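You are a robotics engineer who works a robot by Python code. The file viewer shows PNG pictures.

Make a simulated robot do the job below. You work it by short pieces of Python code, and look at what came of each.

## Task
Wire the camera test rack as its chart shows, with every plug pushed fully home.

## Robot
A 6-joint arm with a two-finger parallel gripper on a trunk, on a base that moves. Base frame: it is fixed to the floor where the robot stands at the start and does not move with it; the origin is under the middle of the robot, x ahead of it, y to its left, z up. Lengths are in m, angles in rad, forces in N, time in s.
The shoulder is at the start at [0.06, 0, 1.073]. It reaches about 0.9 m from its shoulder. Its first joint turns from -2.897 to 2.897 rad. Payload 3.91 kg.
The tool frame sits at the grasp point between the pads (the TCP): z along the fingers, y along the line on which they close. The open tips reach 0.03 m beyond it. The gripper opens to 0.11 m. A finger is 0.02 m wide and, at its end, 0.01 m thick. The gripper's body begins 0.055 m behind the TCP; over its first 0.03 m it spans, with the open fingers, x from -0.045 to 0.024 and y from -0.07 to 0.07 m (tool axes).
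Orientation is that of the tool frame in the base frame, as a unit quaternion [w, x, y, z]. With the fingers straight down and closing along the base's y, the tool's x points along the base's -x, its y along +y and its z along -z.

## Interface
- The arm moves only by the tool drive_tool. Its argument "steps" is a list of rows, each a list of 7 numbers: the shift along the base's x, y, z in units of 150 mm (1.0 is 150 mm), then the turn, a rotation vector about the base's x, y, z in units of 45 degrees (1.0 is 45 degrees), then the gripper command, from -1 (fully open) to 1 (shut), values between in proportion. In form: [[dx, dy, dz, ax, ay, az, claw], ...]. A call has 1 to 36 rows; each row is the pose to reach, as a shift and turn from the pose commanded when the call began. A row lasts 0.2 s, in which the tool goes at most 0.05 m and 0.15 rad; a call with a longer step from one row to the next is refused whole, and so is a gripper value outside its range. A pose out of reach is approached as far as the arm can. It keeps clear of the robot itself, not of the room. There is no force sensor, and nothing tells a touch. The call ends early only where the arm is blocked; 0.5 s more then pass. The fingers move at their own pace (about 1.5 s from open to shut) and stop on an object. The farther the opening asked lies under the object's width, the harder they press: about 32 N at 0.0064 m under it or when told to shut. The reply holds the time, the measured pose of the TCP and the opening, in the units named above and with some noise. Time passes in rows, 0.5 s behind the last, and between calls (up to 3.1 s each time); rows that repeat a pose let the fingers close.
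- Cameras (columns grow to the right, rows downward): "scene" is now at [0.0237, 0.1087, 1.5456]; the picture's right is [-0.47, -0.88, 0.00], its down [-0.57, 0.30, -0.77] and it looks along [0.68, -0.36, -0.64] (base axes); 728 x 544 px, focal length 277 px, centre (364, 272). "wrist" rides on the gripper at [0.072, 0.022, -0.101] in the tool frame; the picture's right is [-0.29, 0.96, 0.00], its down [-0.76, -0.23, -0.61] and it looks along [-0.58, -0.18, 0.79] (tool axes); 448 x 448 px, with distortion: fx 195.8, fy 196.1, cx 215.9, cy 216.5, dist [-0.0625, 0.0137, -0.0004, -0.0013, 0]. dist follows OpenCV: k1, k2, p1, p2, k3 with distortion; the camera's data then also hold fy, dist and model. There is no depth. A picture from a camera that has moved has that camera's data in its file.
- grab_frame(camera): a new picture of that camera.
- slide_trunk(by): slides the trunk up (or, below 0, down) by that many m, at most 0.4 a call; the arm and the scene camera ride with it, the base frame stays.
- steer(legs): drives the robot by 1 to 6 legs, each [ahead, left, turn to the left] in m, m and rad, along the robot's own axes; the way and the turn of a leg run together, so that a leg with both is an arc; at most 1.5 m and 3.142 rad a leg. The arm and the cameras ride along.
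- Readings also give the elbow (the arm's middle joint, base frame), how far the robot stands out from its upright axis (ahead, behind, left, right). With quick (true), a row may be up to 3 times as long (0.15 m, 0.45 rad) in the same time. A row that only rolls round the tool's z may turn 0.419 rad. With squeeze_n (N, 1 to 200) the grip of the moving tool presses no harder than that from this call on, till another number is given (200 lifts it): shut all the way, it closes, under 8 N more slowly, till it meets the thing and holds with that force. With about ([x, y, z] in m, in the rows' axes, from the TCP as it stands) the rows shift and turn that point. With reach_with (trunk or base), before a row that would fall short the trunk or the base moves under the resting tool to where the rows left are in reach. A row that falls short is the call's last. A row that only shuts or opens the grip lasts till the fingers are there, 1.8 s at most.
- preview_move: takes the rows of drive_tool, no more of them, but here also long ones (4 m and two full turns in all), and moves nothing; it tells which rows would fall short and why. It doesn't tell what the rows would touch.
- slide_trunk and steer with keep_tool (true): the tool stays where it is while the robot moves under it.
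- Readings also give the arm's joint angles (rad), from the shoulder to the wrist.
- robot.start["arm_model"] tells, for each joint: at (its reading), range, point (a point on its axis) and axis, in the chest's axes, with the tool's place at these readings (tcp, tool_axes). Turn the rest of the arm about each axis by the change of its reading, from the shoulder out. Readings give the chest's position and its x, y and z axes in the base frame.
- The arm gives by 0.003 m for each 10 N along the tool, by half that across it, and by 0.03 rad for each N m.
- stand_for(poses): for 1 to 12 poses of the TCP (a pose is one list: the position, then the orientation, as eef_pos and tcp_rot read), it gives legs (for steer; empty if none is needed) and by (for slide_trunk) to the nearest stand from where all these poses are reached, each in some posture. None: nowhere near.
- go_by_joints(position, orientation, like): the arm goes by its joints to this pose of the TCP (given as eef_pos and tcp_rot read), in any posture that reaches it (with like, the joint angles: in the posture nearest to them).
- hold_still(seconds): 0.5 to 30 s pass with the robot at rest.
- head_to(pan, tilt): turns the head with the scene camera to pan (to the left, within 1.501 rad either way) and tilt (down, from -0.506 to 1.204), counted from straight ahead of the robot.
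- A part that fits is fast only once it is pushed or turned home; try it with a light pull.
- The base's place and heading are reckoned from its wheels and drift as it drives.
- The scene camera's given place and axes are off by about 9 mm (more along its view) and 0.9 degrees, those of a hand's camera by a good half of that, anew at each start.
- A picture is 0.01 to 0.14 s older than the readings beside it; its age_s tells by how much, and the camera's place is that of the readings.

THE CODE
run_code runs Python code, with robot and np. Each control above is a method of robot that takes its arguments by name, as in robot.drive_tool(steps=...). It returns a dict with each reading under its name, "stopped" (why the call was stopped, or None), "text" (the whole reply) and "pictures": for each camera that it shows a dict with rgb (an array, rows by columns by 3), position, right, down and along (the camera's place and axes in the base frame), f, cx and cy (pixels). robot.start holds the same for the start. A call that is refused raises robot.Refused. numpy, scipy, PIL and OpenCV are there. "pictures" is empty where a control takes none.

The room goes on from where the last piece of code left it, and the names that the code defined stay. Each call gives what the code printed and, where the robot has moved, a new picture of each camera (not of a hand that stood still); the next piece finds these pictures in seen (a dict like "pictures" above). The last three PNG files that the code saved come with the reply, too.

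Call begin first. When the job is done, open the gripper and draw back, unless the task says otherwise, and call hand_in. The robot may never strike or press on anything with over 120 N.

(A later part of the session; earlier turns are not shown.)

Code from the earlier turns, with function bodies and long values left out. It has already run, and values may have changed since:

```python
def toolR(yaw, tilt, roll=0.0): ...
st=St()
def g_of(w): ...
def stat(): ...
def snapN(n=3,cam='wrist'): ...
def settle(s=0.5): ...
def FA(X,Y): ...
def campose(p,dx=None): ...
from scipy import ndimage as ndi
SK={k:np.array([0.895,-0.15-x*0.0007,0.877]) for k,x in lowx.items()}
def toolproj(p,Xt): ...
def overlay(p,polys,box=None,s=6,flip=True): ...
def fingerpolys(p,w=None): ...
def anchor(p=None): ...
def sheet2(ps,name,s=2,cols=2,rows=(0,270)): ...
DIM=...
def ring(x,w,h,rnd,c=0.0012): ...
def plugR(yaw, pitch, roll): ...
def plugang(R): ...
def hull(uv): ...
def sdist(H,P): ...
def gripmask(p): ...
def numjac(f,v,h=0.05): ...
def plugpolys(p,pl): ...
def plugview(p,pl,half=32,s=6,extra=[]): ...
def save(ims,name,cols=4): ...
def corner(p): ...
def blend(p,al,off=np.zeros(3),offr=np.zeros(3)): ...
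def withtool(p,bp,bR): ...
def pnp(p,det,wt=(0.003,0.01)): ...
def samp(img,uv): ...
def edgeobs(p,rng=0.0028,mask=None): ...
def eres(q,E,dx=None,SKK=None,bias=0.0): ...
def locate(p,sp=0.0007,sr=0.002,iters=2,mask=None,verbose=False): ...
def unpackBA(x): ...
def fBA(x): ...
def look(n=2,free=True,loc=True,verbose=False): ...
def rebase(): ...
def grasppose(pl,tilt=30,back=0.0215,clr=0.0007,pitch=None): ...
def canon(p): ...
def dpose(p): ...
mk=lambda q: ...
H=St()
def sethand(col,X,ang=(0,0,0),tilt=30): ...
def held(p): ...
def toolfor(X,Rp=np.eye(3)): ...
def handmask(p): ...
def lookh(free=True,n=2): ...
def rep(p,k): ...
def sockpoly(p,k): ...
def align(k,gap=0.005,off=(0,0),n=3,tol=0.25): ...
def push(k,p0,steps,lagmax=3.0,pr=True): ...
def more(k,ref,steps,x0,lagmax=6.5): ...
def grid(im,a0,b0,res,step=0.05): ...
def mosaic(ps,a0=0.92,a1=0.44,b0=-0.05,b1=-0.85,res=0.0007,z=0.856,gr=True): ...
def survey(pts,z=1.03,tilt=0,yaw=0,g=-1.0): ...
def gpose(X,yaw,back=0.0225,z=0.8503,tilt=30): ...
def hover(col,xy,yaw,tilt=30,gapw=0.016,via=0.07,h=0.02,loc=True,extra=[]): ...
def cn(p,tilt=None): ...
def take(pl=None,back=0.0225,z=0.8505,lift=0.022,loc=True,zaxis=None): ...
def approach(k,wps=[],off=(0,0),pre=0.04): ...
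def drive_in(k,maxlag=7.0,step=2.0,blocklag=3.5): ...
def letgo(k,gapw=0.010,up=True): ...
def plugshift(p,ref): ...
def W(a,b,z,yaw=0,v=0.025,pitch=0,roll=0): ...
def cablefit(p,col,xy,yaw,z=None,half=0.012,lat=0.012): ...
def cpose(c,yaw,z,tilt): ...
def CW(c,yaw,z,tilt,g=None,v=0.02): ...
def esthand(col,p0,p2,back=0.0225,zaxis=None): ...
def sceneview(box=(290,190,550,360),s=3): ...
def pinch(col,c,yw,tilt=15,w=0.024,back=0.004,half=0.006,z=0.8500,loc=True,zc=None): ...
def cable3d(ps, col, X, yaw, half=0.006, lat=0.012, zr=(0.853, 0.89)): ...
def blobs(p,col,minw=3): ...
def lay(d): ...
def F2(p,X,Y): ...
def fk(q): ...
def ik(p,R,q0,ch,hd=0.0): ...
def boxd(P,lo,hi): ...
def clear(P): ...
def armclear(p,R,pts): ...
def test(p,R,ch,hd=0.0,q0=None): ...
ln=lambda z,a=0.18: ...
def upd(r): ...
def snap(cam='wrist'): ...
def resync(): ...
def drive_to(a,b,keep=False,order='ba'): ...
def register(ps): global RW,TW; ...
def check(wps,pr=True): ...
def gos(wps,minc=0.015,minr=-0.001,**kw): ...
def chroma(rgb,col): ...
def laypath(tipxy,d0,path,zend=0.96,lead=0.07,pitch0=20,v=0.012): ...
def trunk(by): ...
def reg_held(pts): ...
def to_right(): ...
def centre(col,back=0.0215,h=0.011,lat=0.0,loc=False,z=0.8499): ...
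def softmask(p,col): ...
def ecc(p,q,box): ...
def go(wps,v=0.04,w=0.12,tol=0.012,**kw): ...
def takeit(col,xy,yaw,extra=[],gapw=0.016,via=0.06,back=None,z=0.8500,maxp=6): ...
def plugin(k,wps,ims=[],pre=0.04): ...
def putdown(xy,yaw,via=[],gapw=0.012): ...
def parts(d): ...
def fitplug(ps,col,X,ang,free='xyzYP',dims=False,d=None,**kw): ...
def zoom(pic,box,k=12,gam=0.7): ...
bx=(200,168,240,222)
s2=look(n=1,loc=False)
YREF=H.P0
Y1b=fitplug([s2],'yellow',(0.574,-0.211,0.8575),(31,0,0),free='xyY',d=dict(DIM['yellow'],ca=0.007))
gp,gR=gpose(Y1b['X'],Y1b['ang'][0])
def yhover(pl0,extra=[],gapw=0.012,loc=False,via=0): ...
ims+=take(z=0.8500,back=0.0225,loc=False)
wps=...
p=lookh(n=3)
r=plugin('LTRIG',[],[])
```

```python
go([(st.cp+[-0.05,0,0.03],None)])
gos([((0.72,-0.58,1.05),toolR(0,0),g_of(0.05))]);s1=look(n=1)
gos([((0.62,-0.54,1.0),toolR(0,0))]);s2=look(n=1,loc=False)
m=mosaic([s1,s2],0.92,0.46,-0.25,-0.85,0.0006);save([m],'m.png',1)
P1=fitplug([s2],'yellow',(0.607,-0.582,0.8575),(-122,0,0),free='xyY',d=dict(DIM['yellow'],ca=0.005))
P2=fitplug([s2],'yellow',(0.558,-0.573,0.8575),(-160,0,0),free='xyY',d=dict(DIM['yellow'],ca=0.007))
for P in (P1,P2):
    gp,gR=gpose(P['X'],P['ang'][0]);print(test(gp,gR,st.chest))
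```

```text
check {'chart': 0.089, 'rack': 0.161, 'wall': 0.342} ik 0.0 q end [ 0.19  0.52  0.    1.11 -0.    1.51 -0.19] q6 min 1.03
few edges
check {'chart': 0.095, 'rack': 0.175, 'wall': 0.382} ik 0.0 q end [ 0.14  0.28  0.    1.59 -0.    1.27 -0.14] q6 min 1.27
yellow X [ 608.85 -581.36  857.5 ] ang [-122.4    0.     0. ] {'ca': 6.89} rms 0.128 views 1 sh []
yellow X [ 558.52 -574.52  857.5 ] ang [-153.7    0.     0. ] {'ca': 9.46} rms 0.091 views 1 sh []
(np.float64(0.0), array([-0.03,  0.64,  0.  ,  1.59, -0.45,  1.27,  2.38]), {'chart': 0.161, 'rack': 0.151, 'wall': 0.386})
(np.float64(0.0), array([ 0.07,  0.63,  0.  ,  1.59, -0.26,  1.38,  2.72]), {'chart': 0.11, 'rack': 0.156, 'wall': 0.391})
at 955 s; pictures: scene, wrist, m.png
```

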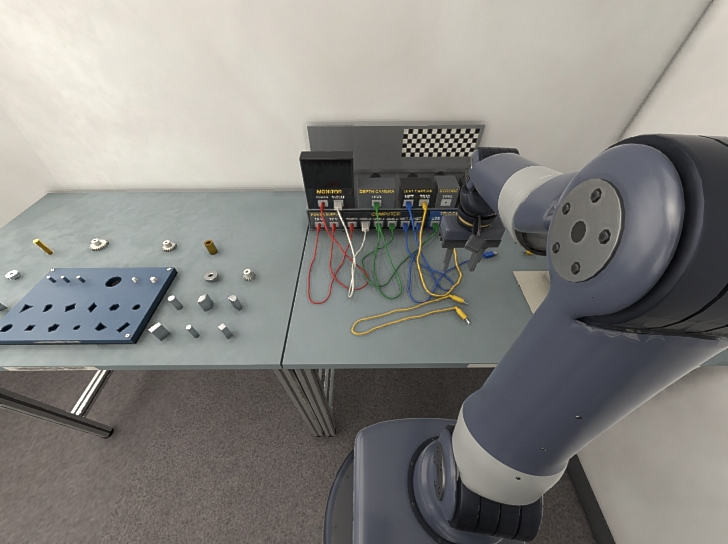

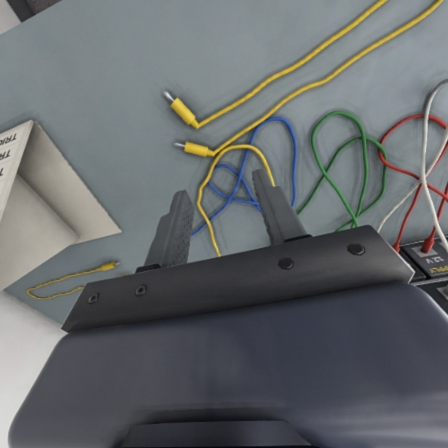

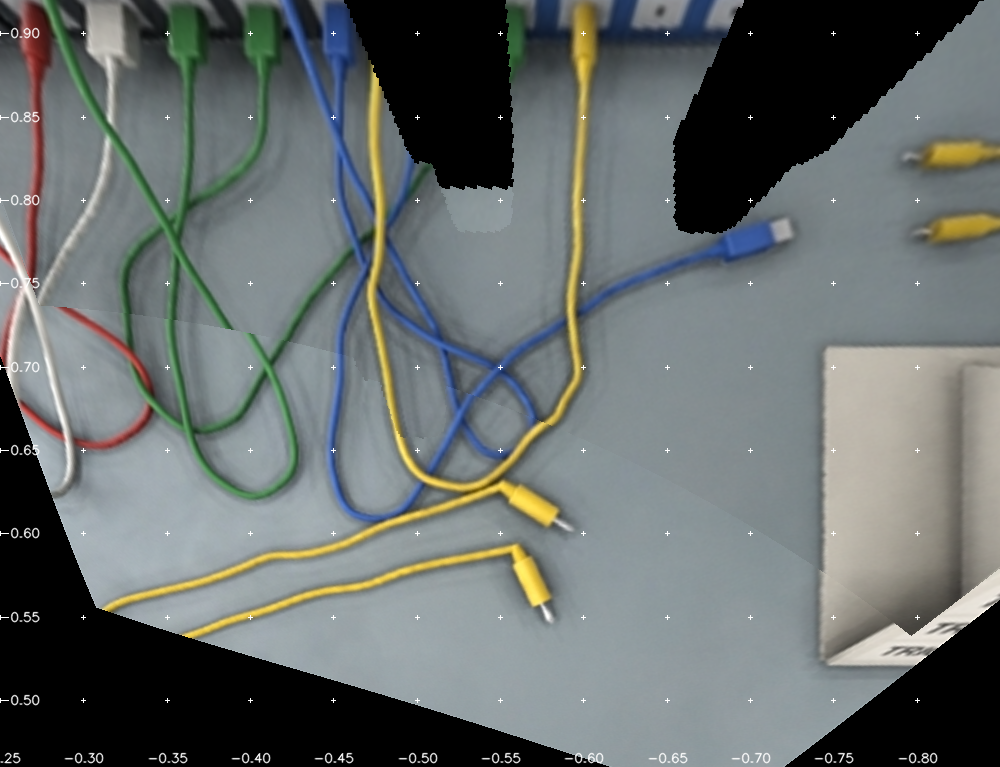

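```python
gp,gR=gpose(P1['X'],P1['ang'][0]);gos([((0.62,-0.55,1.0),toolR(-60,10),g_of(0.024)),(gp+[0,0,0.07],gR,g_of(0.022))])
ims=yhover(P1,[s2],gapw=0.010);save(ims,'a.png')
```

```text
check {'chart': 0.112, 'rack': 0.152, 'wall': 0.386} ik 0.0 q end [-0.03  0.52  0.    1.52 -0.43  1.43  2.3 ] q6 min 1.15
yellow X [ 608.57 -580.78  857.5 ] ang [-122.1    0.     0. ] {'ca': 2.38} rms 0.169 views 1 sh []
yellow X [ 609.08 -580.29  858.13] ang [-122.   -0.    0.] {'ca': 0.1} rms 0.161 views 2 sh [-0.   0.  -0.5  0.1]
yellow X [ 608.51 -580.81  857.5 ] ang [-122.3    0.     0. ] {'ca': 7.08} rms 0.16 views 1 sh []
at 960 s; pictures: scene, wrist, a.png
```

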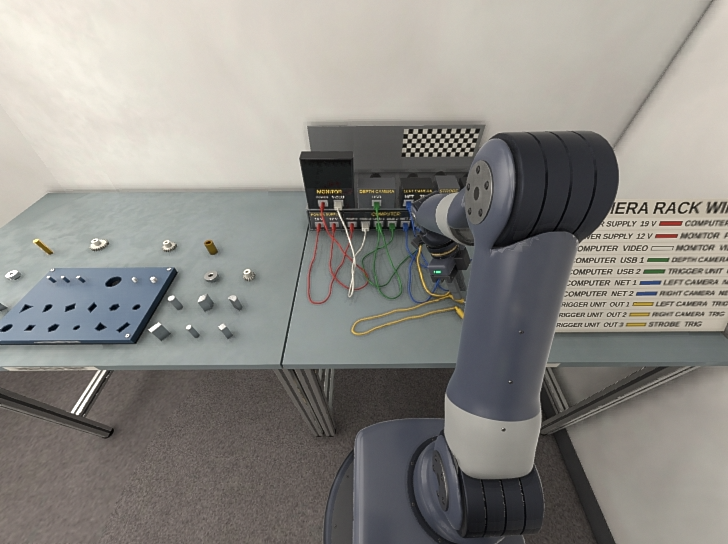

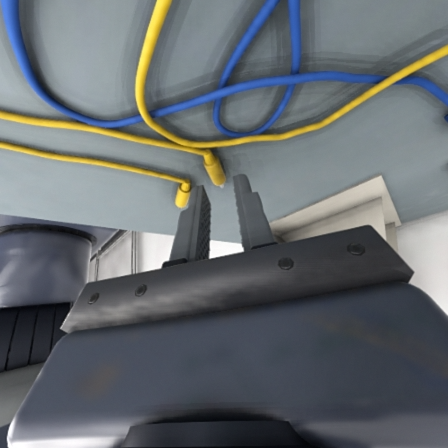

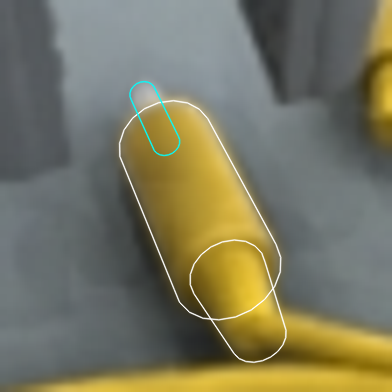

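```python
YREF2=H.P0
DIM['yellow']['ca']=0.007
ims+=take(z=0.8500,back=0.0225,loc=False);DIM['yellow']['ca']=0.0
wps=[W(0.607,-0.59,0.90,-120,.012),W(0.62,-0.61,0.94,-100,.015),W(0.69,-0.635,0.95,-50,.02),W(0.78,-0.64,0.925,-10,.015),W(0.85,-0.640,0.885,0,.012)]
gos(wps)
p=lookh(n=3);print('shift',plugshift(p,H.ref).round(2),rep(p,'OUT2'))
save([zoom(H.p0,bx,8),zoom(H.ref,bx,8),zoom(p,bx,8),zoom(YREF,bx,8),zoom(YREF2,bx,8)],'a.png',5);stat()
```

```text
yellow X [22.67  1.24  6.74] ang [0.6 0.  0. ] {'ca': 2.46} rms 0.219 views 1 sh []
corner z 0.8501 shift [2.48 2.54] in hand x,z 22.7 6.3 open 0.0109
check {'chart': 0.06, 'rack': 0.059, 'wall': 0.294} ik 0.0 q end [ 0.31  0.73  0.    1.32  0.27  0.61 -0.5 ] q6 min 0.56
shift [1.9  1.08] (array([-44.9678,  -2.3921,   7.3492]), array([-0.2374,  0.093 , -0.1659]))
p [ 0.8189 -0.6411  0.9094] err mm [-2.0788 -0.8349 -0.2407] rot err deg [-0.04 -0.28 -0.29] open 0.0109 q [ 0.311  0.719  0.     1.33   0.271  0.602 -0.494] t 969.3
at 969 s; pictures: scene, wrist, a.png
```

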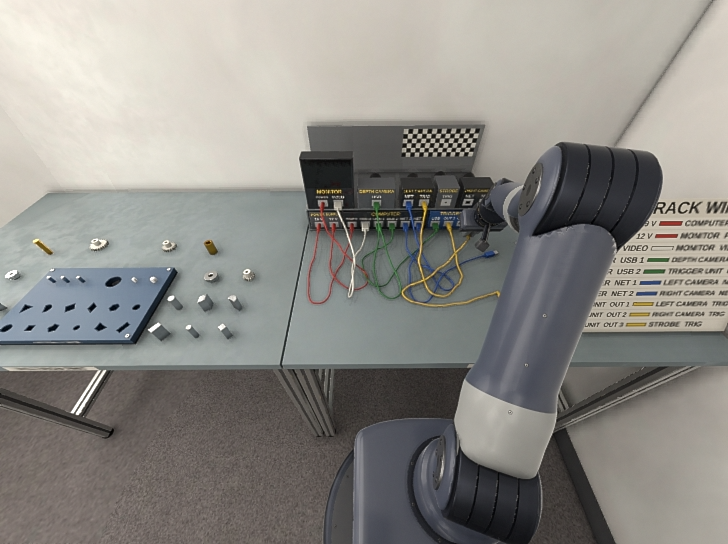

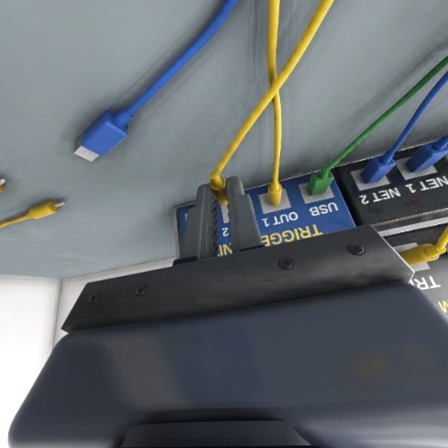

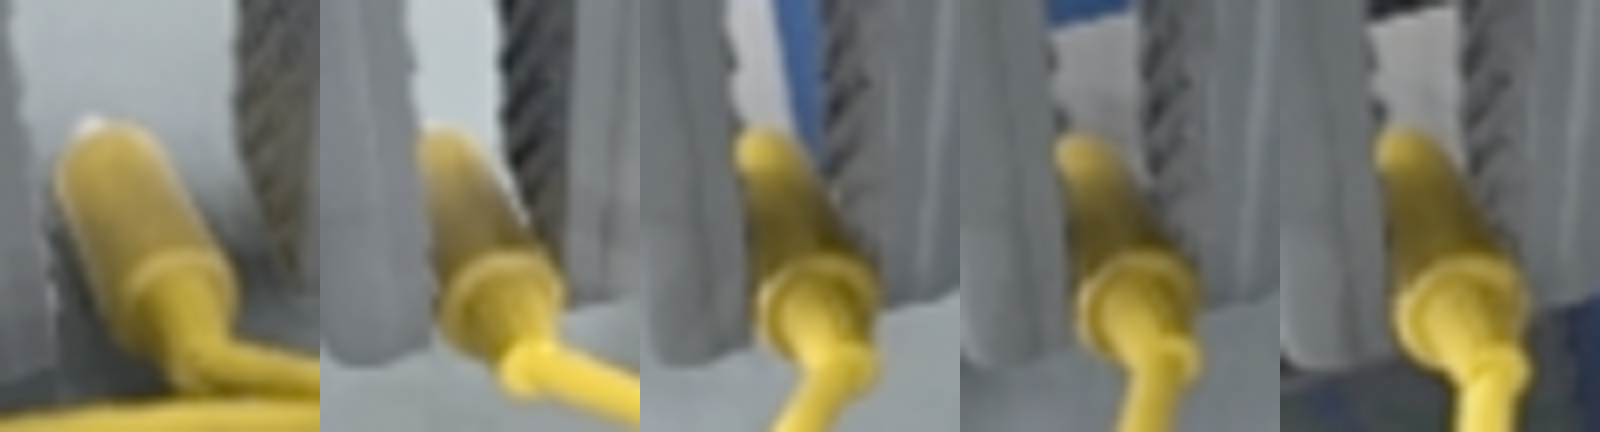

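```python
sethand('yellow',(0.0225,0.0003,0.0067),(0,-1.8,0),tilt=30)
r=plugin('OUT2',[],[]);print(r);stat()
```

```text
align [-18.9   -1.51  -0.24] [-0.16 -0.1  -0.19] n 100
align [-18.25  -0.31   0.03] [-0.21 -0.11 -0.16] n 98
shift since pick [1.77 0.93]
stop -14.5>(-14.1 -0.2 1.1|-0.1 -0.1) -12.5>(-12.4 0.1 0.3|-0.1 -0.1) -10.5>(-11.5 0.1 0.3|-0.1 -0.1) -8.5>(-9.7 0.1 0.2|-0.1 -0.1) -6.5>(-8.0 0.1 0.2|-0.1 -0.1) -4.5>(-7.1 0.1 0.3|-0.1 -0.1) -2.5>(-6.0 0.1 0.3|-0.1 -0.2) -1.3>(-5.4 0.1 0.2|-0.2 -0.2) -0.1>(-3.1 0.1 0.3|-0.1 -0.2) 1.9>(-1.3 0.0 0.4|-0.1 -0.2) 3.9>(-1.3 0.0 0.3|-0.2 -0.3) 5.1>(-1.3 -0.0 0.3|-0.1 -0.3)
eased [-1.28 -0.03  0.39] light pull [-1.3  -0.02  0.38]
shoulder gap from above -0.04
stop
p [ 0.8277 -0.6396  0.9636] err mm [-1.0601 -1.0505  1.8367] rot err deg [0.05 0.19 0.02] open 0.0218 q [ 0.309  0.66   0.     1.262  0.25   0.705 -0.457] t 981.2
at 981 s; pictures: scene, wrist, a.png
```

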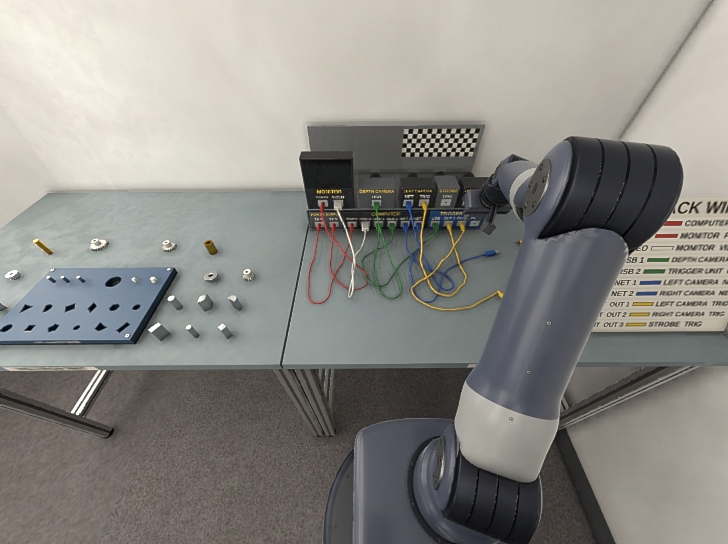

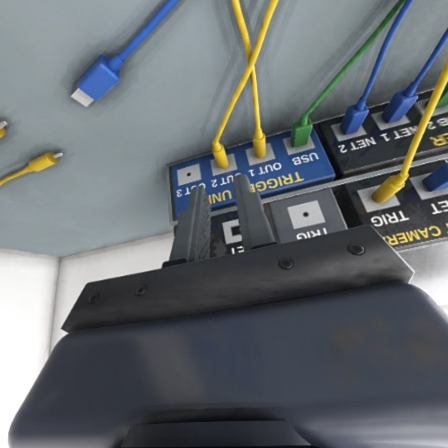

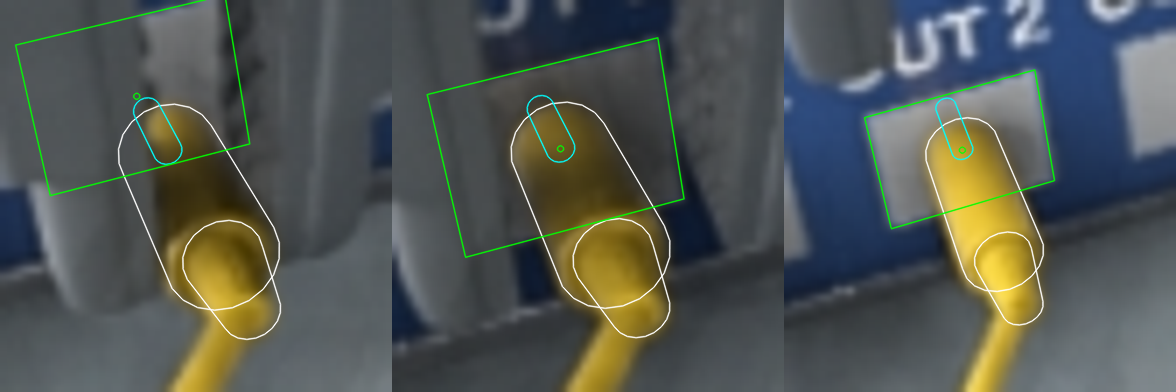

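```python
go([(st.cp+[-0.06,0.02,0.05],None)])
gos([((0.73,-0.61,1.04),toolR(0,0),g_of(0.05))]);s1=look(n=1)
gos([((0.63,-0.58,1.02),toolR(0,0))]);s2=look(n=1,loc=False)
m=mosaic([s1,s2],0.92,0.46,-0.30,-0.90,0.0006);save([m],'m.png',1)
```

```text
check {'chart': 0.057, 'rack': 0.139, 'wall': 0.347} ik 0.0 q end [ 0.25  0.58  0.    1.06 -0.    1.5  -0.25] q6 min 0.94
check {'chart': 0.063, 'rack': 0.165, 'wall': 0.372} ik 0.0 q end [ 0.24  0.31  0.    1.49 -0.    1.34 -0.24] q6 min 1.34
at 986 s; pictures: scene, wrist, m.png
```

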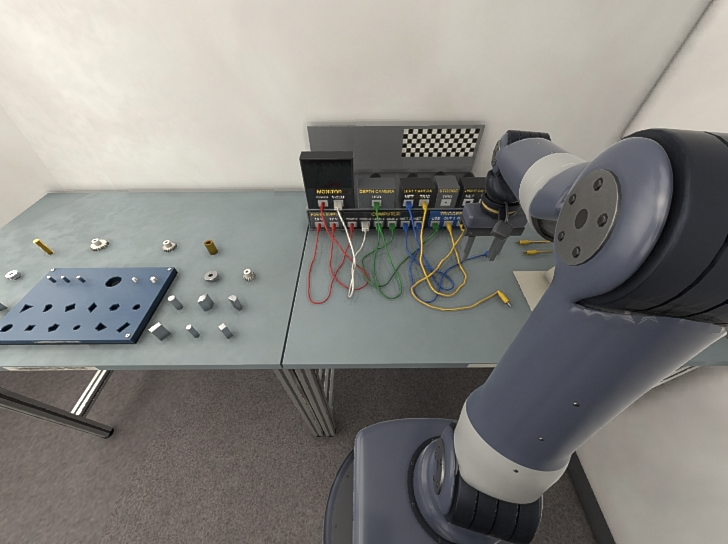

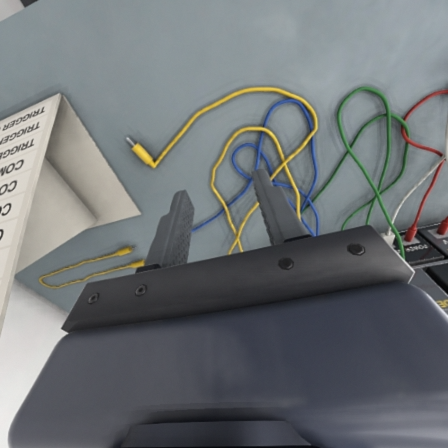

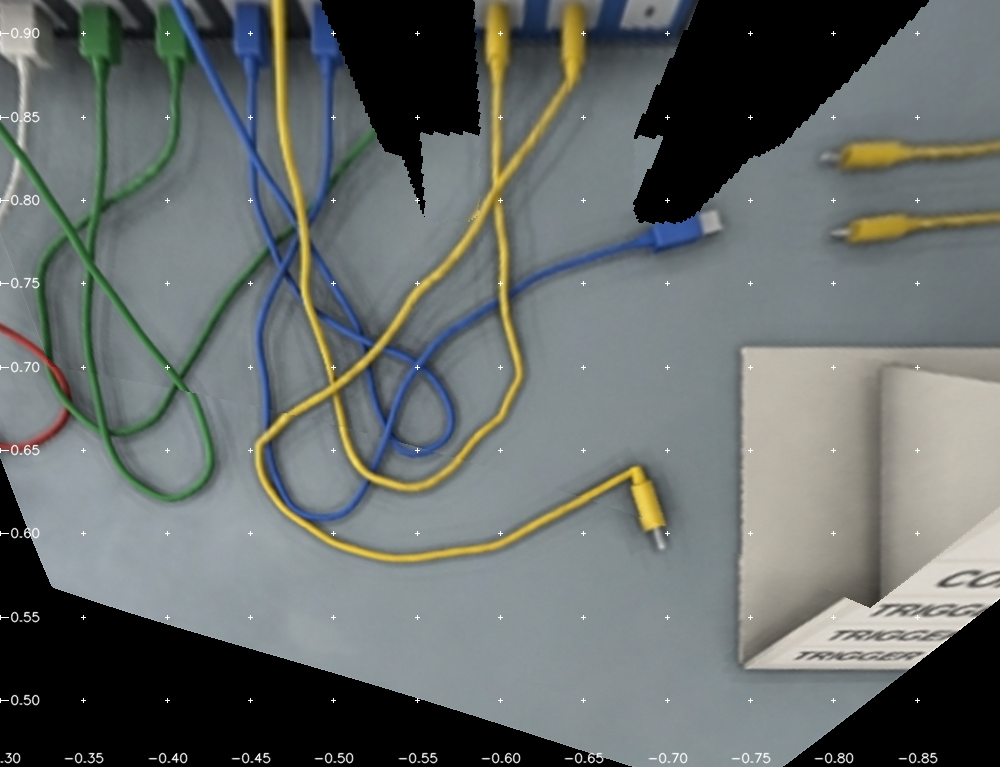

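```python
P2=fitplug([s2],'yellow',(0.603,-0.692,0.8575),(-163,0,0),free='xyY',d=dict(DIM['yellow'],ca=0.011))
gp,gR=gpose(P2['X'],P2['ang'][0]);print('P2',test(gp,gR,st.chest))
poses={'Y3a':gpose((0.828,-0.803,0.858),92),'Y3b':gpose((0.782,-0.81,0.858),96),
 'OUT3':gpose(SK['OUT3'],0,z=SK['OUT3'][2]-0.0065),'OUT3pre':gpose(SK['OUT3']-[0.045,0,0],0,z=SK['OUT3'][2]-0.0065),'STRIG':gpose(SK['STRIG'],0,z=SK['STRIG'][2]-0.0065),
 'RTRIG':gpose(SK['RTRIG'],0,z=SK['RTRIG'][2]-0.0065),'RTRIGpre':gpose(SK['RTRIG']-[0.045,0,0],0,z=SK['RTRIG'][2]-0.0065)}
for ch in [(0.18,-0.486,0.976),(0.30,-0.486,1.1475),(0.30,-0.56,1.1475),(0.30,-0.63,1.1475),(0.30,-0.70,1.1475),(0.30,-0.782,1.1475)]:
    o=[]
    for k,(gp,gR) in poses.items():
        e,qq,c=test(gp,gR,np.array(ch));o.append('%s %.3f/%.3f/q6 %.2f'%(k,e,c['chart'],qq[5]))
    print(ch,' | '.join(o))
for tilt in (15,30):
  for X,yw in (((0.828,-0.803-0.027,0.858),92-180),((0.782,-0.81-0.027,0.858),96-180)):
    gp,gR=gpose(X,yw,tilt=tilt);print(tilt,test(gp,gR,st.chest))
```

```text
yellow X [ 603.28 -692.08  857.5 ] ang [-161.1    0.     0. ] {'ca': 11.42} rms 0.096 views 1 sh []
P2 (np.float64(0.0), array([ 0.32,  0.79,  0.  ,  1.3 , -0.31,  1.48,  2.58]), {'chart': 0.036, 'rack': 0.106, 'wall': 0.341})
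(0.18, -0.486, 0.976) Y3a 0.224/-0.052/q6 1.79 | Y3b 0.113/-0.052/q6 1.94 | OUT3 0.000/0.036/q6 0.71 | OUT3pre 0.000/0.024/q6 0.63 | STRIG 0.000/0.135/q6 0.80 | RTRIG 0.000/0.046/q6 0.89 | RTRIGpre 0.000/0.030/q6 0.82
(0.3, -0.486, 1.1475) Y3a 0.000/-0.021/q6 1.54 | Y3b 0.000/-0.022/q6 1.49 | OUT3 0.000/0.044/q6 0.25 | OUT3pre 0.000/0.022/q6 0.24 | STRIG 0.000/0.142/q6 0.20 | RTRIG 0.000/0.063/q6 0.36 | RTRIGpre 0.000/0.031/q6 0.32
(0.3, -0.56, 1.1475) Y3a 0.000/0.007/q6 1.35 | Y3b 0.000/-0.003/q6 1.31 | OUT3 0.000/0.040/q6 0.15 | OUT3pre 0.000/0.019/q6 0.18 | STRIG 0.000/0.141/q6 0.15 | RTRIG 0.000/0.062/q6 0.25 | RTRIGpre 0.000/0.031/q6 0.21
(0.3, -0.63, 1.1475) Y3a 0.000/0.022/q6 1.20 | Y3b 0.000/0.008/q6 1.17 | OUT3 0.000/0.036/q6 -0.07 | OUT3pre 0.000/0.016/q6 -0.15 | STRIG 0.000/0.137/q6 0.17 | RTRIG 0.000/0.061/q6 0.17 | RTRIGpre 0.000/0.031/q6 0.11
(0.3, -0.7, 1.1475) Y3a 0.000/0.032/q6 1.08 | Y3b 0.000/0.012/q6 1.05 | OUT3 0.000/0.032/q6 -0.04 | OUT3pre 0.000/0.012/q6 -0.14 | STRIG 0.000/0.132/q6 0.25 | RTRIG 0.000/0.060/q6 0.15 | RTRIGpre 0.000/0.030/q6 0.07
(0.3, -0.782, 1.1475) Y3a 0.000/0.039/q6 0.96 | Y3b 0.000/0.012/q6 0.93 | OUT3 0.000/0.025/q6 0.12 | OUT3pre 0.000/0.006/q6 0.16 | STRIG 0.000/0.121/q6 0.37 | RTRIG 0.000/0.057/q6 0.22 | RTRIGpre 0.000/0.030/q6 0.17
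15 (np.float64(0.0), array([ 0.43,  1.13,  0.  ,  0.58, -0.24,  1.32,  1.15]), {'chart': 0.0, 'rack': 0.014, 'wall': 0.224})
15 (np.float64(0.0), array([ 0.48,  0.99,  0.  ,  0.86, -0.24,  1.16,  1.07]), {'chart': -0.023, 'rack': 0.058, 'wall': 0.27})
30 (np.float64(0.0), array([ 0.35,  1.07,  0.  ,  0.76, -0.53,  1.15,  1.37]), {'chart': 0.041, 'rack': 0.005, 'wall': 0.225})
30 (np.float64(0.0), array([ 0.4 ,  0.93,  0.  ,  1.03, -0.56,  0.98,  1.34]), {'chart': 0.007, 'rack': 0.047, 'wall': 0.273})
at 986 s; pictures: none, as the robot has not moved
```

```python
to_right();stat()
```

```text
stopped None chest [ 0.3011 -0.7812  1.1444] hd -0.0031
check {'chart': 0.095, 'rack': 0.144, 'wall': 0.307} ik 0.0 q end [-0.51  0.48  0.    1.81 -0.45  0.39  0.71] q6 min 0.39
check {'chart': 0.097, 'rack': 0.114, 'wall': 0.303} ik 0.0 q end [-0.58  0.6   0.    1.74 -0.74  0.53  1.35] q6 min 0.42
loc n 263 med 0.06 d [ 2.17 -1.29  0.02] [0.04 0.02 0.05] bias 0.12
  d [ 2.2 -4.3  0. ] [0.04 0.02 0.05]
loc n 261 med 0.07 d [ 2.51 -1.47 -0.2 ] [ 0.02 -0.01  0.16] bias 0.16
  d [ 2.5 -4.5 -0.2] [ 0.02 -0.01  0.16]
chest [ 0.3031 -0.7852  1.1446] hd -0.0011
p [ 0.8041 -0.5839  1.029 ] err mm [0.099  0.5386 0.641 ] rot err deg [-0.03 -0.19 -0.05] open 0.0797 q [-0.576  0.607  0.     1.728 -0.74   0.529  1.342] t 999.1
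at 999 s; pictures: scene, wrist
```

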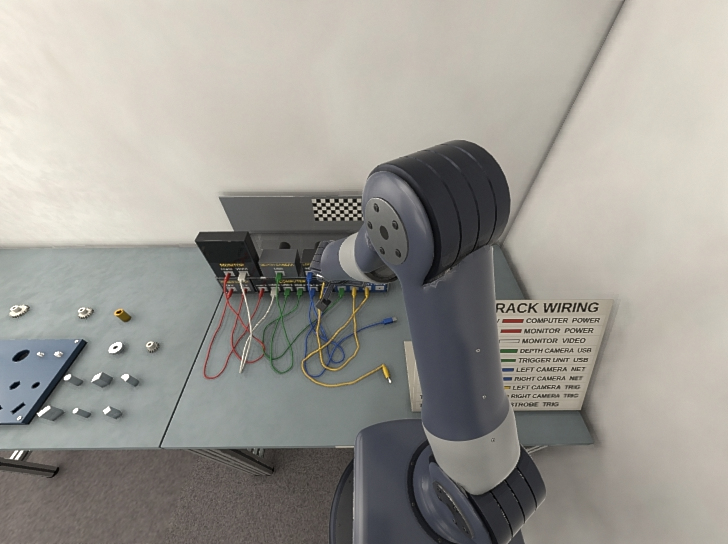

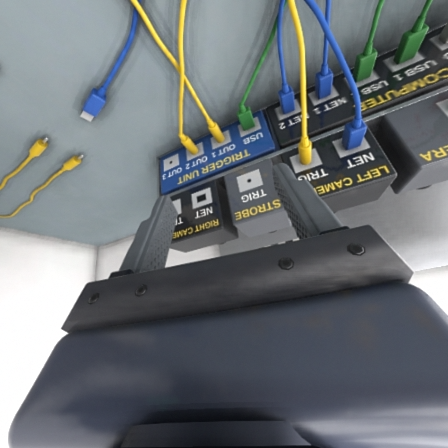

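```python
Y3a=dict(col='yellow',X=np.array([0.828,-0.803,0.8575]),ang=np.array([92.,0,0]),d=dict(DIM['yellow']))
gp,gR=gpose(Y3a['X'],92)
wps=[((0.80,-0.62,1.18),toolR(15,25),g_of(0.026)),((0.85,-0.78,1.15),toolR(70,25)),((0.84,-0.825,1.04),toolR(92,20))]
gos(wps);s3=look(n=1,loc=False)
Y3a=fitplug([s3],'yellow',Y3a['X'],Y3a['ang'],free='xyY')
gp,gR=gpose(Y3a['X'],Y3a['ang'][0]);print(check([(gp+[0,0,0.07],gR),(gp,gR)]))
save([plugview(s3,Y3a,28,7)],'a.png')
```

```text
check {'chart': 0.095, 'rack': 0.128, 'wall': 0.199} ik 0.0 q end [ 0.22  0.73  0.    1.39  0.37  1.14 -2.01] q6 min 0.54
yellow X [ 825.87 -806.3   857.5 ] ang [93.4  0.   0. ] {'ca': -0.04} rms 0.086 views 1 sh []
check {'chart': 0.041, 'rack': 0.101, 'wall': 0.176} ik 0.0 q end [ 0.31  1.09  0.    1.38  0.6   0.97 -2.36] q6 min 0.97
({'chart': 0.041, 'rack': 0.101, 'wall': 0.176}, np.float64(5.704204012323019e-13))
at 1003 s; pictures: scene, wrist, a.png
```

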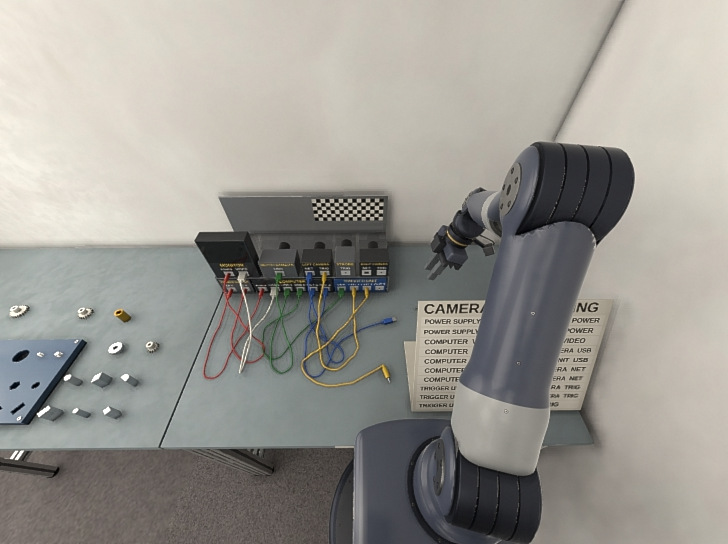

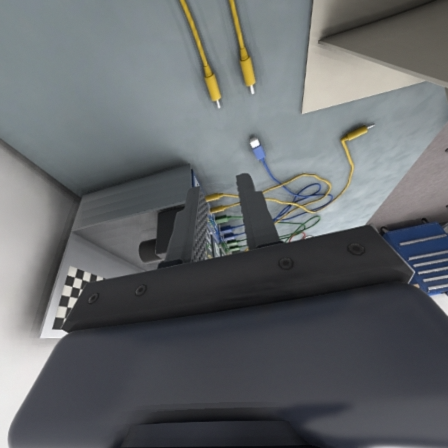

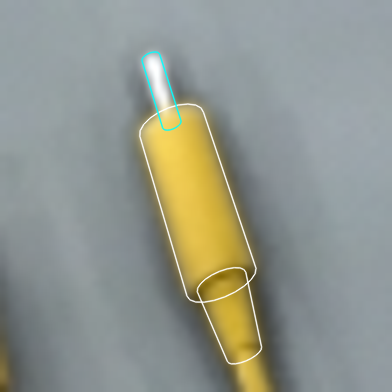

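```python
gos([(gp+[0,0,0.07],gR,g_of(0.024))])
ims=yhover(Y3a,[s3],gapw=0.012)
ims+=take(z=0.8500,back=0.0225,loc=False);save(ims,'a.png',3);stat()
lift=[W(0.84,-0.82,0.98,80,.015),W(0.90,-0.86,1.12,45,.015),W(0.95,-0.87,1.28,15,.015,10),W(0.97,-0.84,1.49,0,.008,20)]
print(check(lift))
```

```text
check {'chart': 0.068, 'rack': 0.102, 'wall': 0.176} ik 0.0 q end [ 0.31  0.94  0.    1.41  0.56  1.07 -2.28] q6 min 1.07
yellow X [ 825.55 -805.18  857.5 ] ang [93.  0.  0.] {'ca': 0.23} rms 0.09 views 1 sh []
yellow X [ 826.01 -806.1   857.64] ang [92.8 -1.6  0. ] {'ca': 0.1} rms 0.09 views 2 sh [ 0.7  0.  -0.1 -0.1]
yellow X [ 825.55 -805.18  857.5 ] ang [93.  0.  0.] {'ca': 0.23} rms 0.09 views 1 sh []
yellow X [21.71  0.54  6.13] ang [0.5 0.  0. ] {'ca': 0.17} rms 0.112 views 1 sh []
corner z 0.8513 shift [-0.03  0.73] in hand x,z 21.7 5.8 open 0.0103
p [ 0.8287 -0.8332  0.9039] err mm [-0.1221  1.4742  0.9192] rot err deg [ 0.5   0.39 -0.17] open 0.0103 q [ 0.305  1.037  0.     1.395  0.593  1.005 -2.323] t 1008.8
check {'chart': 0.055, 'rack': 0.105, 'wall': 0.162} ik 0.0 q end [ 0.13  0.39  0.    0.65  0.11  1.23 -0.12] q6 min 0.97
({'chart': 0.055, 'rack': 0.105, 'wall': 0.162}, np.float64(6.204219613679272e-09))
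at 1009 s; pictures: scene, wrist, a.png
```

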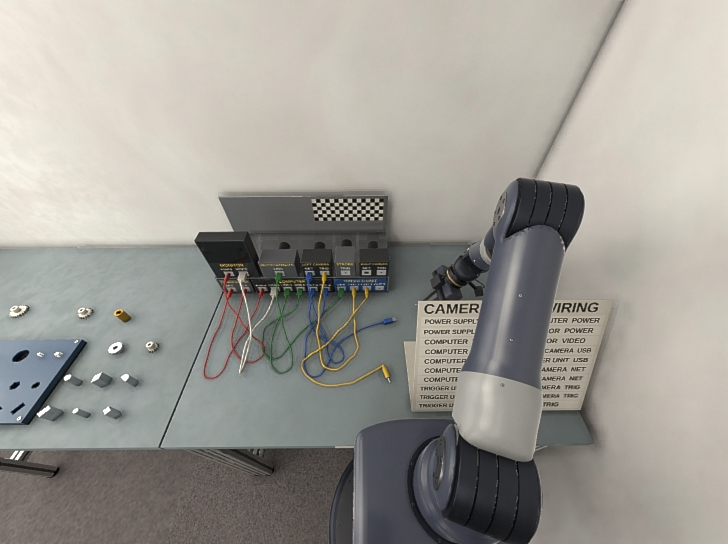

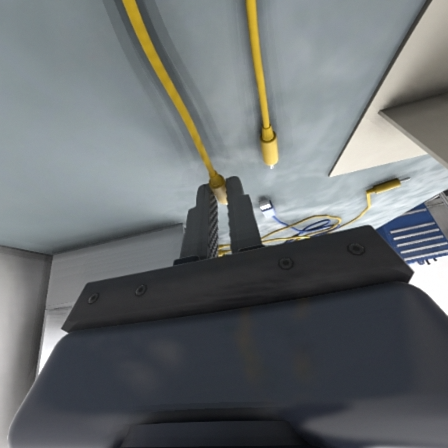

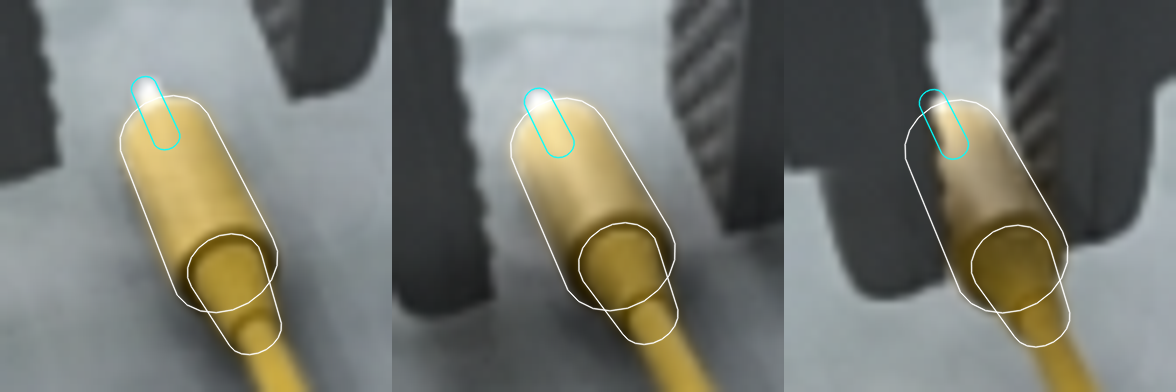

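```python
gos(lift);settle(2)
p=look(loc=False,n=2);sc=snapN(2,'scene')
save([zoom(H.ref,bx,8),zoom(p,bx,8)],'a.png',2);stat()
```

```text
check {'chart': 0.055, 'rack': 0.105, 'wall': 0.162} ik 0.0 q end [ 0.13  0.39  0.    0.65  0.11  1.23 -0.12] q6 min 0.97
p [ 0.9354 -0.8389  1.5036] err mm [ 0.3582  1.4123 -0.4315] rot err deg [ 0.12 -0.3   0.13] open 0.0103 q [ 0.126  0.394  0.     0.651  0.108  1.223 -0.119] t 1023.2
at 1023 s; pictures: scene, wrist, a.png
```

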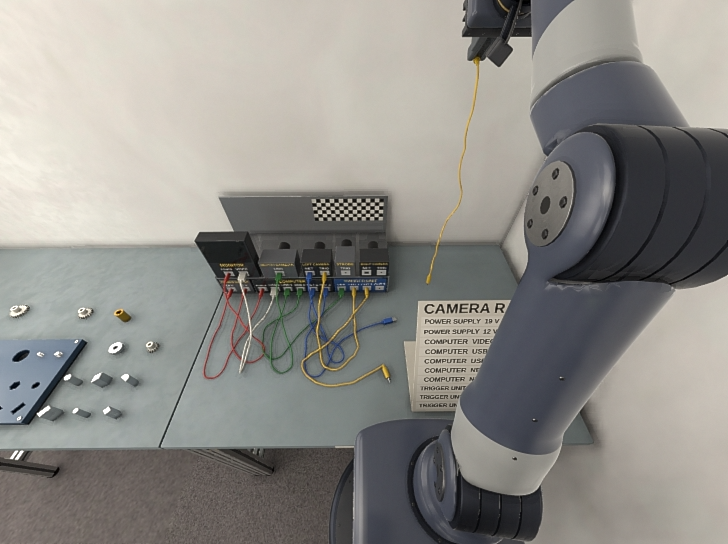

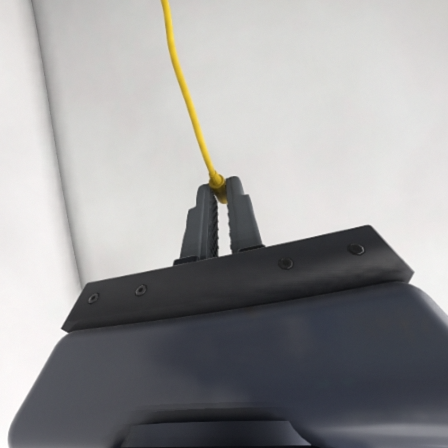

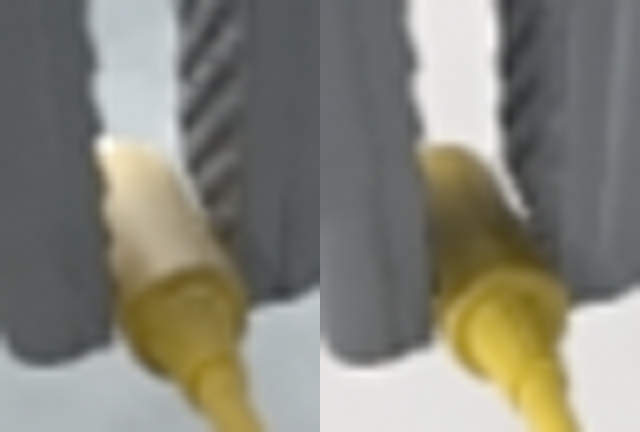

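```python
def sray(sc,uv):
    o,Rc=campose(sc);d=Rc@np.array([(uv[0]-sc['cx'])/sc['f'],(uv[1]-sc['cy'])/sc['f'],1.]);return o,d/np.linalg.norm(d)
def tailpos(sc,box):
    x0,y0,x1,y1=box;m=softmask(sc,'yellow')[y0:y1,x0:x1];m=ndi.gaussian_filter(m,1.5);j,i=np.unravel_index(m.argmax(),m.shape);return np.array([x0+i,y0+j],float)
uv=tailpos(sc,(420,268,440,290));o,d=sray(sc,uv);print(uv,o)
for z in (0.88,0.90,0.92,0.94,0.96): print(z,(o+d*(z-o[2])/d[2]).round(3))
gos([W(0.85,-0.82,1.50,0,.008,20)]);settle(2);sc2=snapN(2,'scene')
save([sceneview((380,200,500,380))],'a.png')
```

```text
[428. 279.] [ 0.3301 -0.6338  1.6036]
0.88 [ 0.933 -0.853  0.88 ]
0.9 [ 0.917 -0.847  0.9  ]
0.92 [ 0.9   -0.841  0.92 ]
0.94 [ 0.883 -0.835  0.94 ]
0.96 [ 0.867 -0.829  0.96 ]
check {'chart': 0.208, 'rack': 0.462, 'wall': 0.211} ik 0.0 q end [ 0.11  0.05  0.    1.02  0.09  1.2  -0.11] q6 min 1.2
at 1031 s; pictures: scene, wrist, a.png
```

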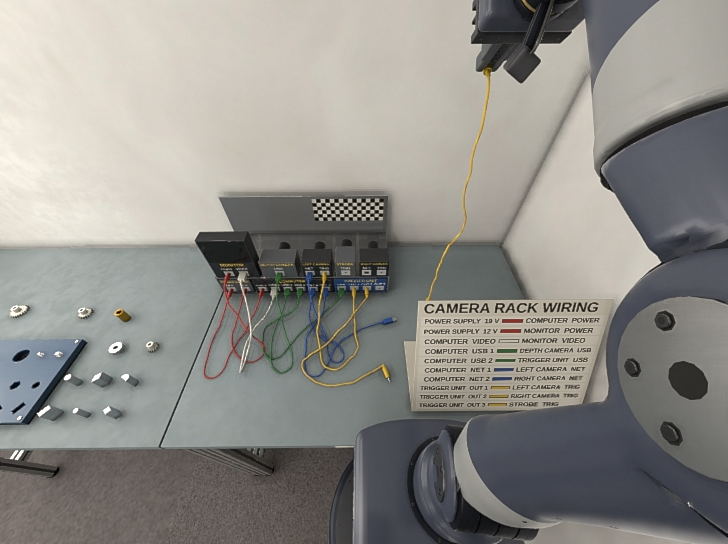

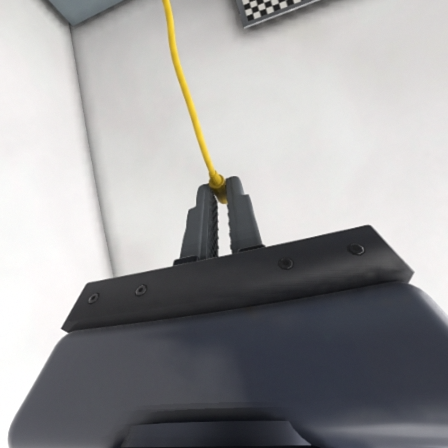

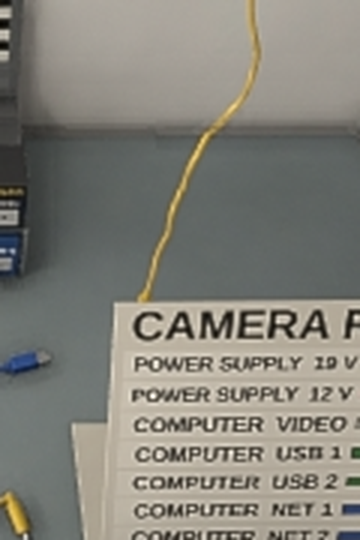

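```python
gos([W(0.85,-0.62,1.50,0,.01,20)]);settle(2);sc3=snapN(2,'scene')
save([sceneview((300,230,440,400))],'a.png')
for ch in [(0.30,-0.78,1.1446),(0.18,-0.78,1.1446),(0.18,-0.63,1.1446),(0.18,-0.49,1.1446)]: print(test(st.cp,st.cR,np.array(ch),q0=st.q))
drive_to(0.18,-0.49,keep=True,order='ab');settle(1);sc4=snapN(2,'scene');stat()
```

```text
check {'chart': 0.208, 'rack': 0.491, 'wall': 0.282} ik 0.0 q end [-0.51  0.16  0.    0.9  -0.4   1.29  0.46] q6 min 1.2
(np.float64(0.0), array([-0.49,  0.16,  0.  ,  0.9 , -0.39,  1.29,  0.44]), {'chart': 0.211, 'rack': 0.493, 'wall': 0.323})
(np.float64(0.0), array([-0.37,  0.53,  0.  ,  0.43, -0.28,  1.36,  0.3 ]), {'chart': 0.316, 'rack': 0.516, 'wall': 0.323})
(np.float64(0.0), array([-0.02,  0.41,  0.  ,  0.59, -0.02,  1.27,  0.02]), {'chart': 0.331, 'rack': 0.516, 'wall': 0.323})
(np.float64(0.0), array([ 0.3 ,  0.49,  0.  ,  0.48,  0.24,  1.33, -0.26]), {'chart': 0.39, 'rack': 0.516, 'wall': 0.323})
stopped None chest [ 0.1808 -0.4836  1.1452] hd 0.0035
p [ 0.8168 -0.6072  1.5148] err mm [0.6314 2.4194 0.351 ] rot err deg [ 0.02  0.03 -0.02] open 0.0103 q [ 0.297  0.475  0.     0.504  0.237  1.314 -0.255] t 1050.4
at 1050 s; pictures: scene, wrist, a.png
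```

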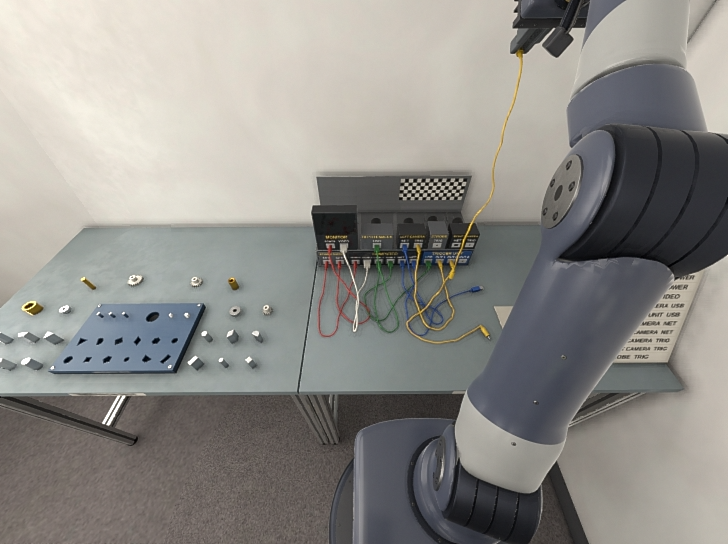

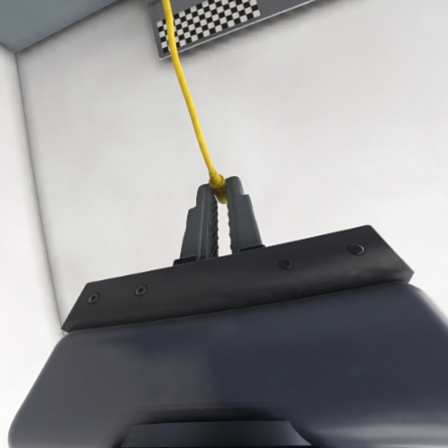

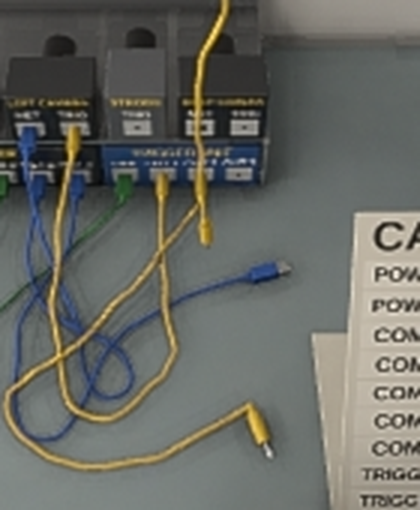

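```python
u3=tailpos(sc3,(362,302,376,315));u4=tailpos(sc4,(446,270,458,282));print(u3,u4)
o3,d3=sray(sc3,u3);o4,d4=sray(sc4,u4)
hs=held(look(loc=False,n=1))['X'];print('held',hs)
o3=o3+(hs-np.array([0.85,-0.62,1.50]))
A=sum(np.eye(3)-np.outer(d,d) for d in (d3,d4));bb=sum((np.eye(3)-np.outer(d,d))@o for o,d in ((o3,d3),(o4,d4)));X=np.linalg.solve(A,bb);d0=X-hs;print(X,d0)
d0=np.array([-0.065,0,-0.575]) if abs(d0[2]+0.575)>0.03 else d0
pre,wps=laypath((0.54,-0.33),d0,[(0.54,-0.49),(0.60,-0.575),(0.70,-0.615)],zend=1.03)
via=[W(0.68,-0.58,1.50,0,.012,20),W(0.62,-0.50,1.50,0,.012,20)]
print(check(via+pre+wps))
```

```text
[368. 306.] [451. 274.]
held [ 0.8512 -0.6091  1.5007]
[ 0.8371 -0.6349  0.8702] [-0.0141 -0.0258 -0.6305]
check {'chart': 0.049, 'rack': 0.185, 'wall': 0.334} ik 0.0 q end [ 0.33  0.57  0.    1.68  0.4   0.42 -0.65] q6 min 0.42
({'chart': 0.049, 'rack': 0.185, 'wall': 0.334}, np.float64(3.816514547711017e-09))
at 1051 s; pictures: none, as the robot has not moved
```

```python
for o,d in ((o3,d3),(o4,d4)): print((o+d*(0.806-o[0])/d[0]).round(3))
d0=np.array([-0.045,-0.005,-0.597])
pre,wps=laypath((0.545,-0.33),d0,[(0.545,-0.49),(0.60,-0.57),(0.70,-0.605)],zend=1.04)
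via=[W(0.83,-0.60,1.52,0,.008,20),W(0.66,-0.56,1.52,0,.012,20),W(0.60,-0.45,1.52,0,.012,20)]
print(check(via+pre+wps))
gos(via+pre);settle(2);sc=snapN(2,'scene');save([sceneview((300,230,500,400))],'a.png')
o,d=sray(sc,tailpos(sc,(340,300,420,380)));stat()
```

```text
[ 0.806 -0.636  0.908]
[ 0.806 -0.617  0.913]
check {'chart': 0.064, 'rack': 0.206, 'wall': 0.327} ik 0.0 q end [ 0.31  0.51  0.    1.75  0.38  0.41 -0.62] q6 min 0.41
({'chart': 0.064, 'rack': 0.206, 'wall': 0.327}, np.float64(3.2948638986271874e-09))
check {'chart': 0.393, 'rack': 0.516, 'wall': 0.327} ik 0.0 q end [-0.79 -0.15  0.    1.2  -0.58  1.42  0.67] q6 min 1.3
p [ 0.5528 -0.3234  1.509 ] err mm [-2.238   1.949  -0.7315] rot err deg [ 0.06 -0.03  0.08] open 0.0103 q [-0.794 -0.147  0.     1.199 -0.586  1.424  0.679] t 1062.3
at 1062 s; pictures: scene, wrist, a.png
```

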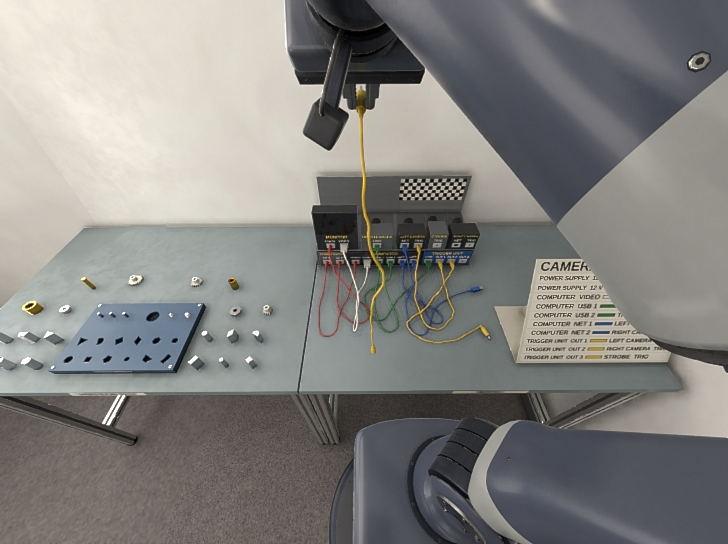

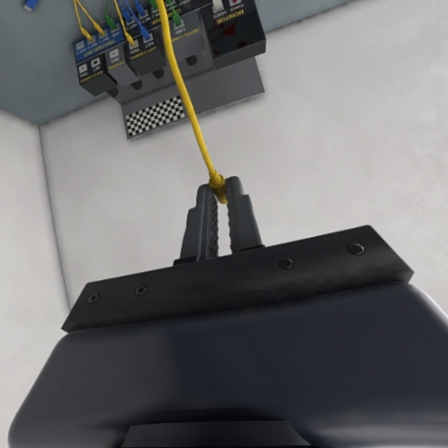

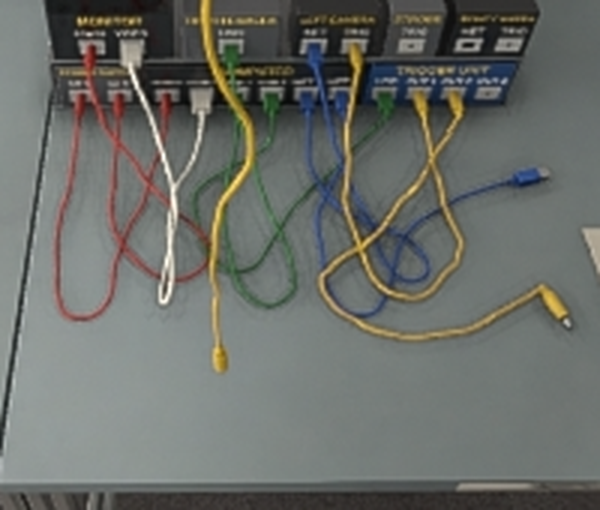

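```python
print([(o+d*(z-o[2])/d[2]).round(3) for z in (0.89,0.905)])
go(wps[:4]);sc=snapN(1,'scene');i1=sceneview((300,230,500,400))
gos(wps[4:]);sc=snapN(1,'scene');i2=sceneview((300,230,500,400));save([i1,i2],'a.png',2);stat()
```

```text
[array([ 0.551, -0.355,  0.89 ]), array([ 0.544, -0.354,  0.905])]
check {'chart': 0.064, 'rack': 0.206, 'wall': 0.398} ik 0.0 q end [ 0.31  0.5   0.    1.75  0.39  0.41 -0.62] q6 min 0.41
p [ 0.7167 -0.599   1.0651] err mm [-0.2399  1.27   -0.0426] rot err deg [ 0.16 -0.2  -0.01] open 0.0103 q [ 0.305  0.503  0.     1.756  0.4    0.405 -0.634] t 1080.5
at 1080 s; pictures: scene, wrist, a.png
```

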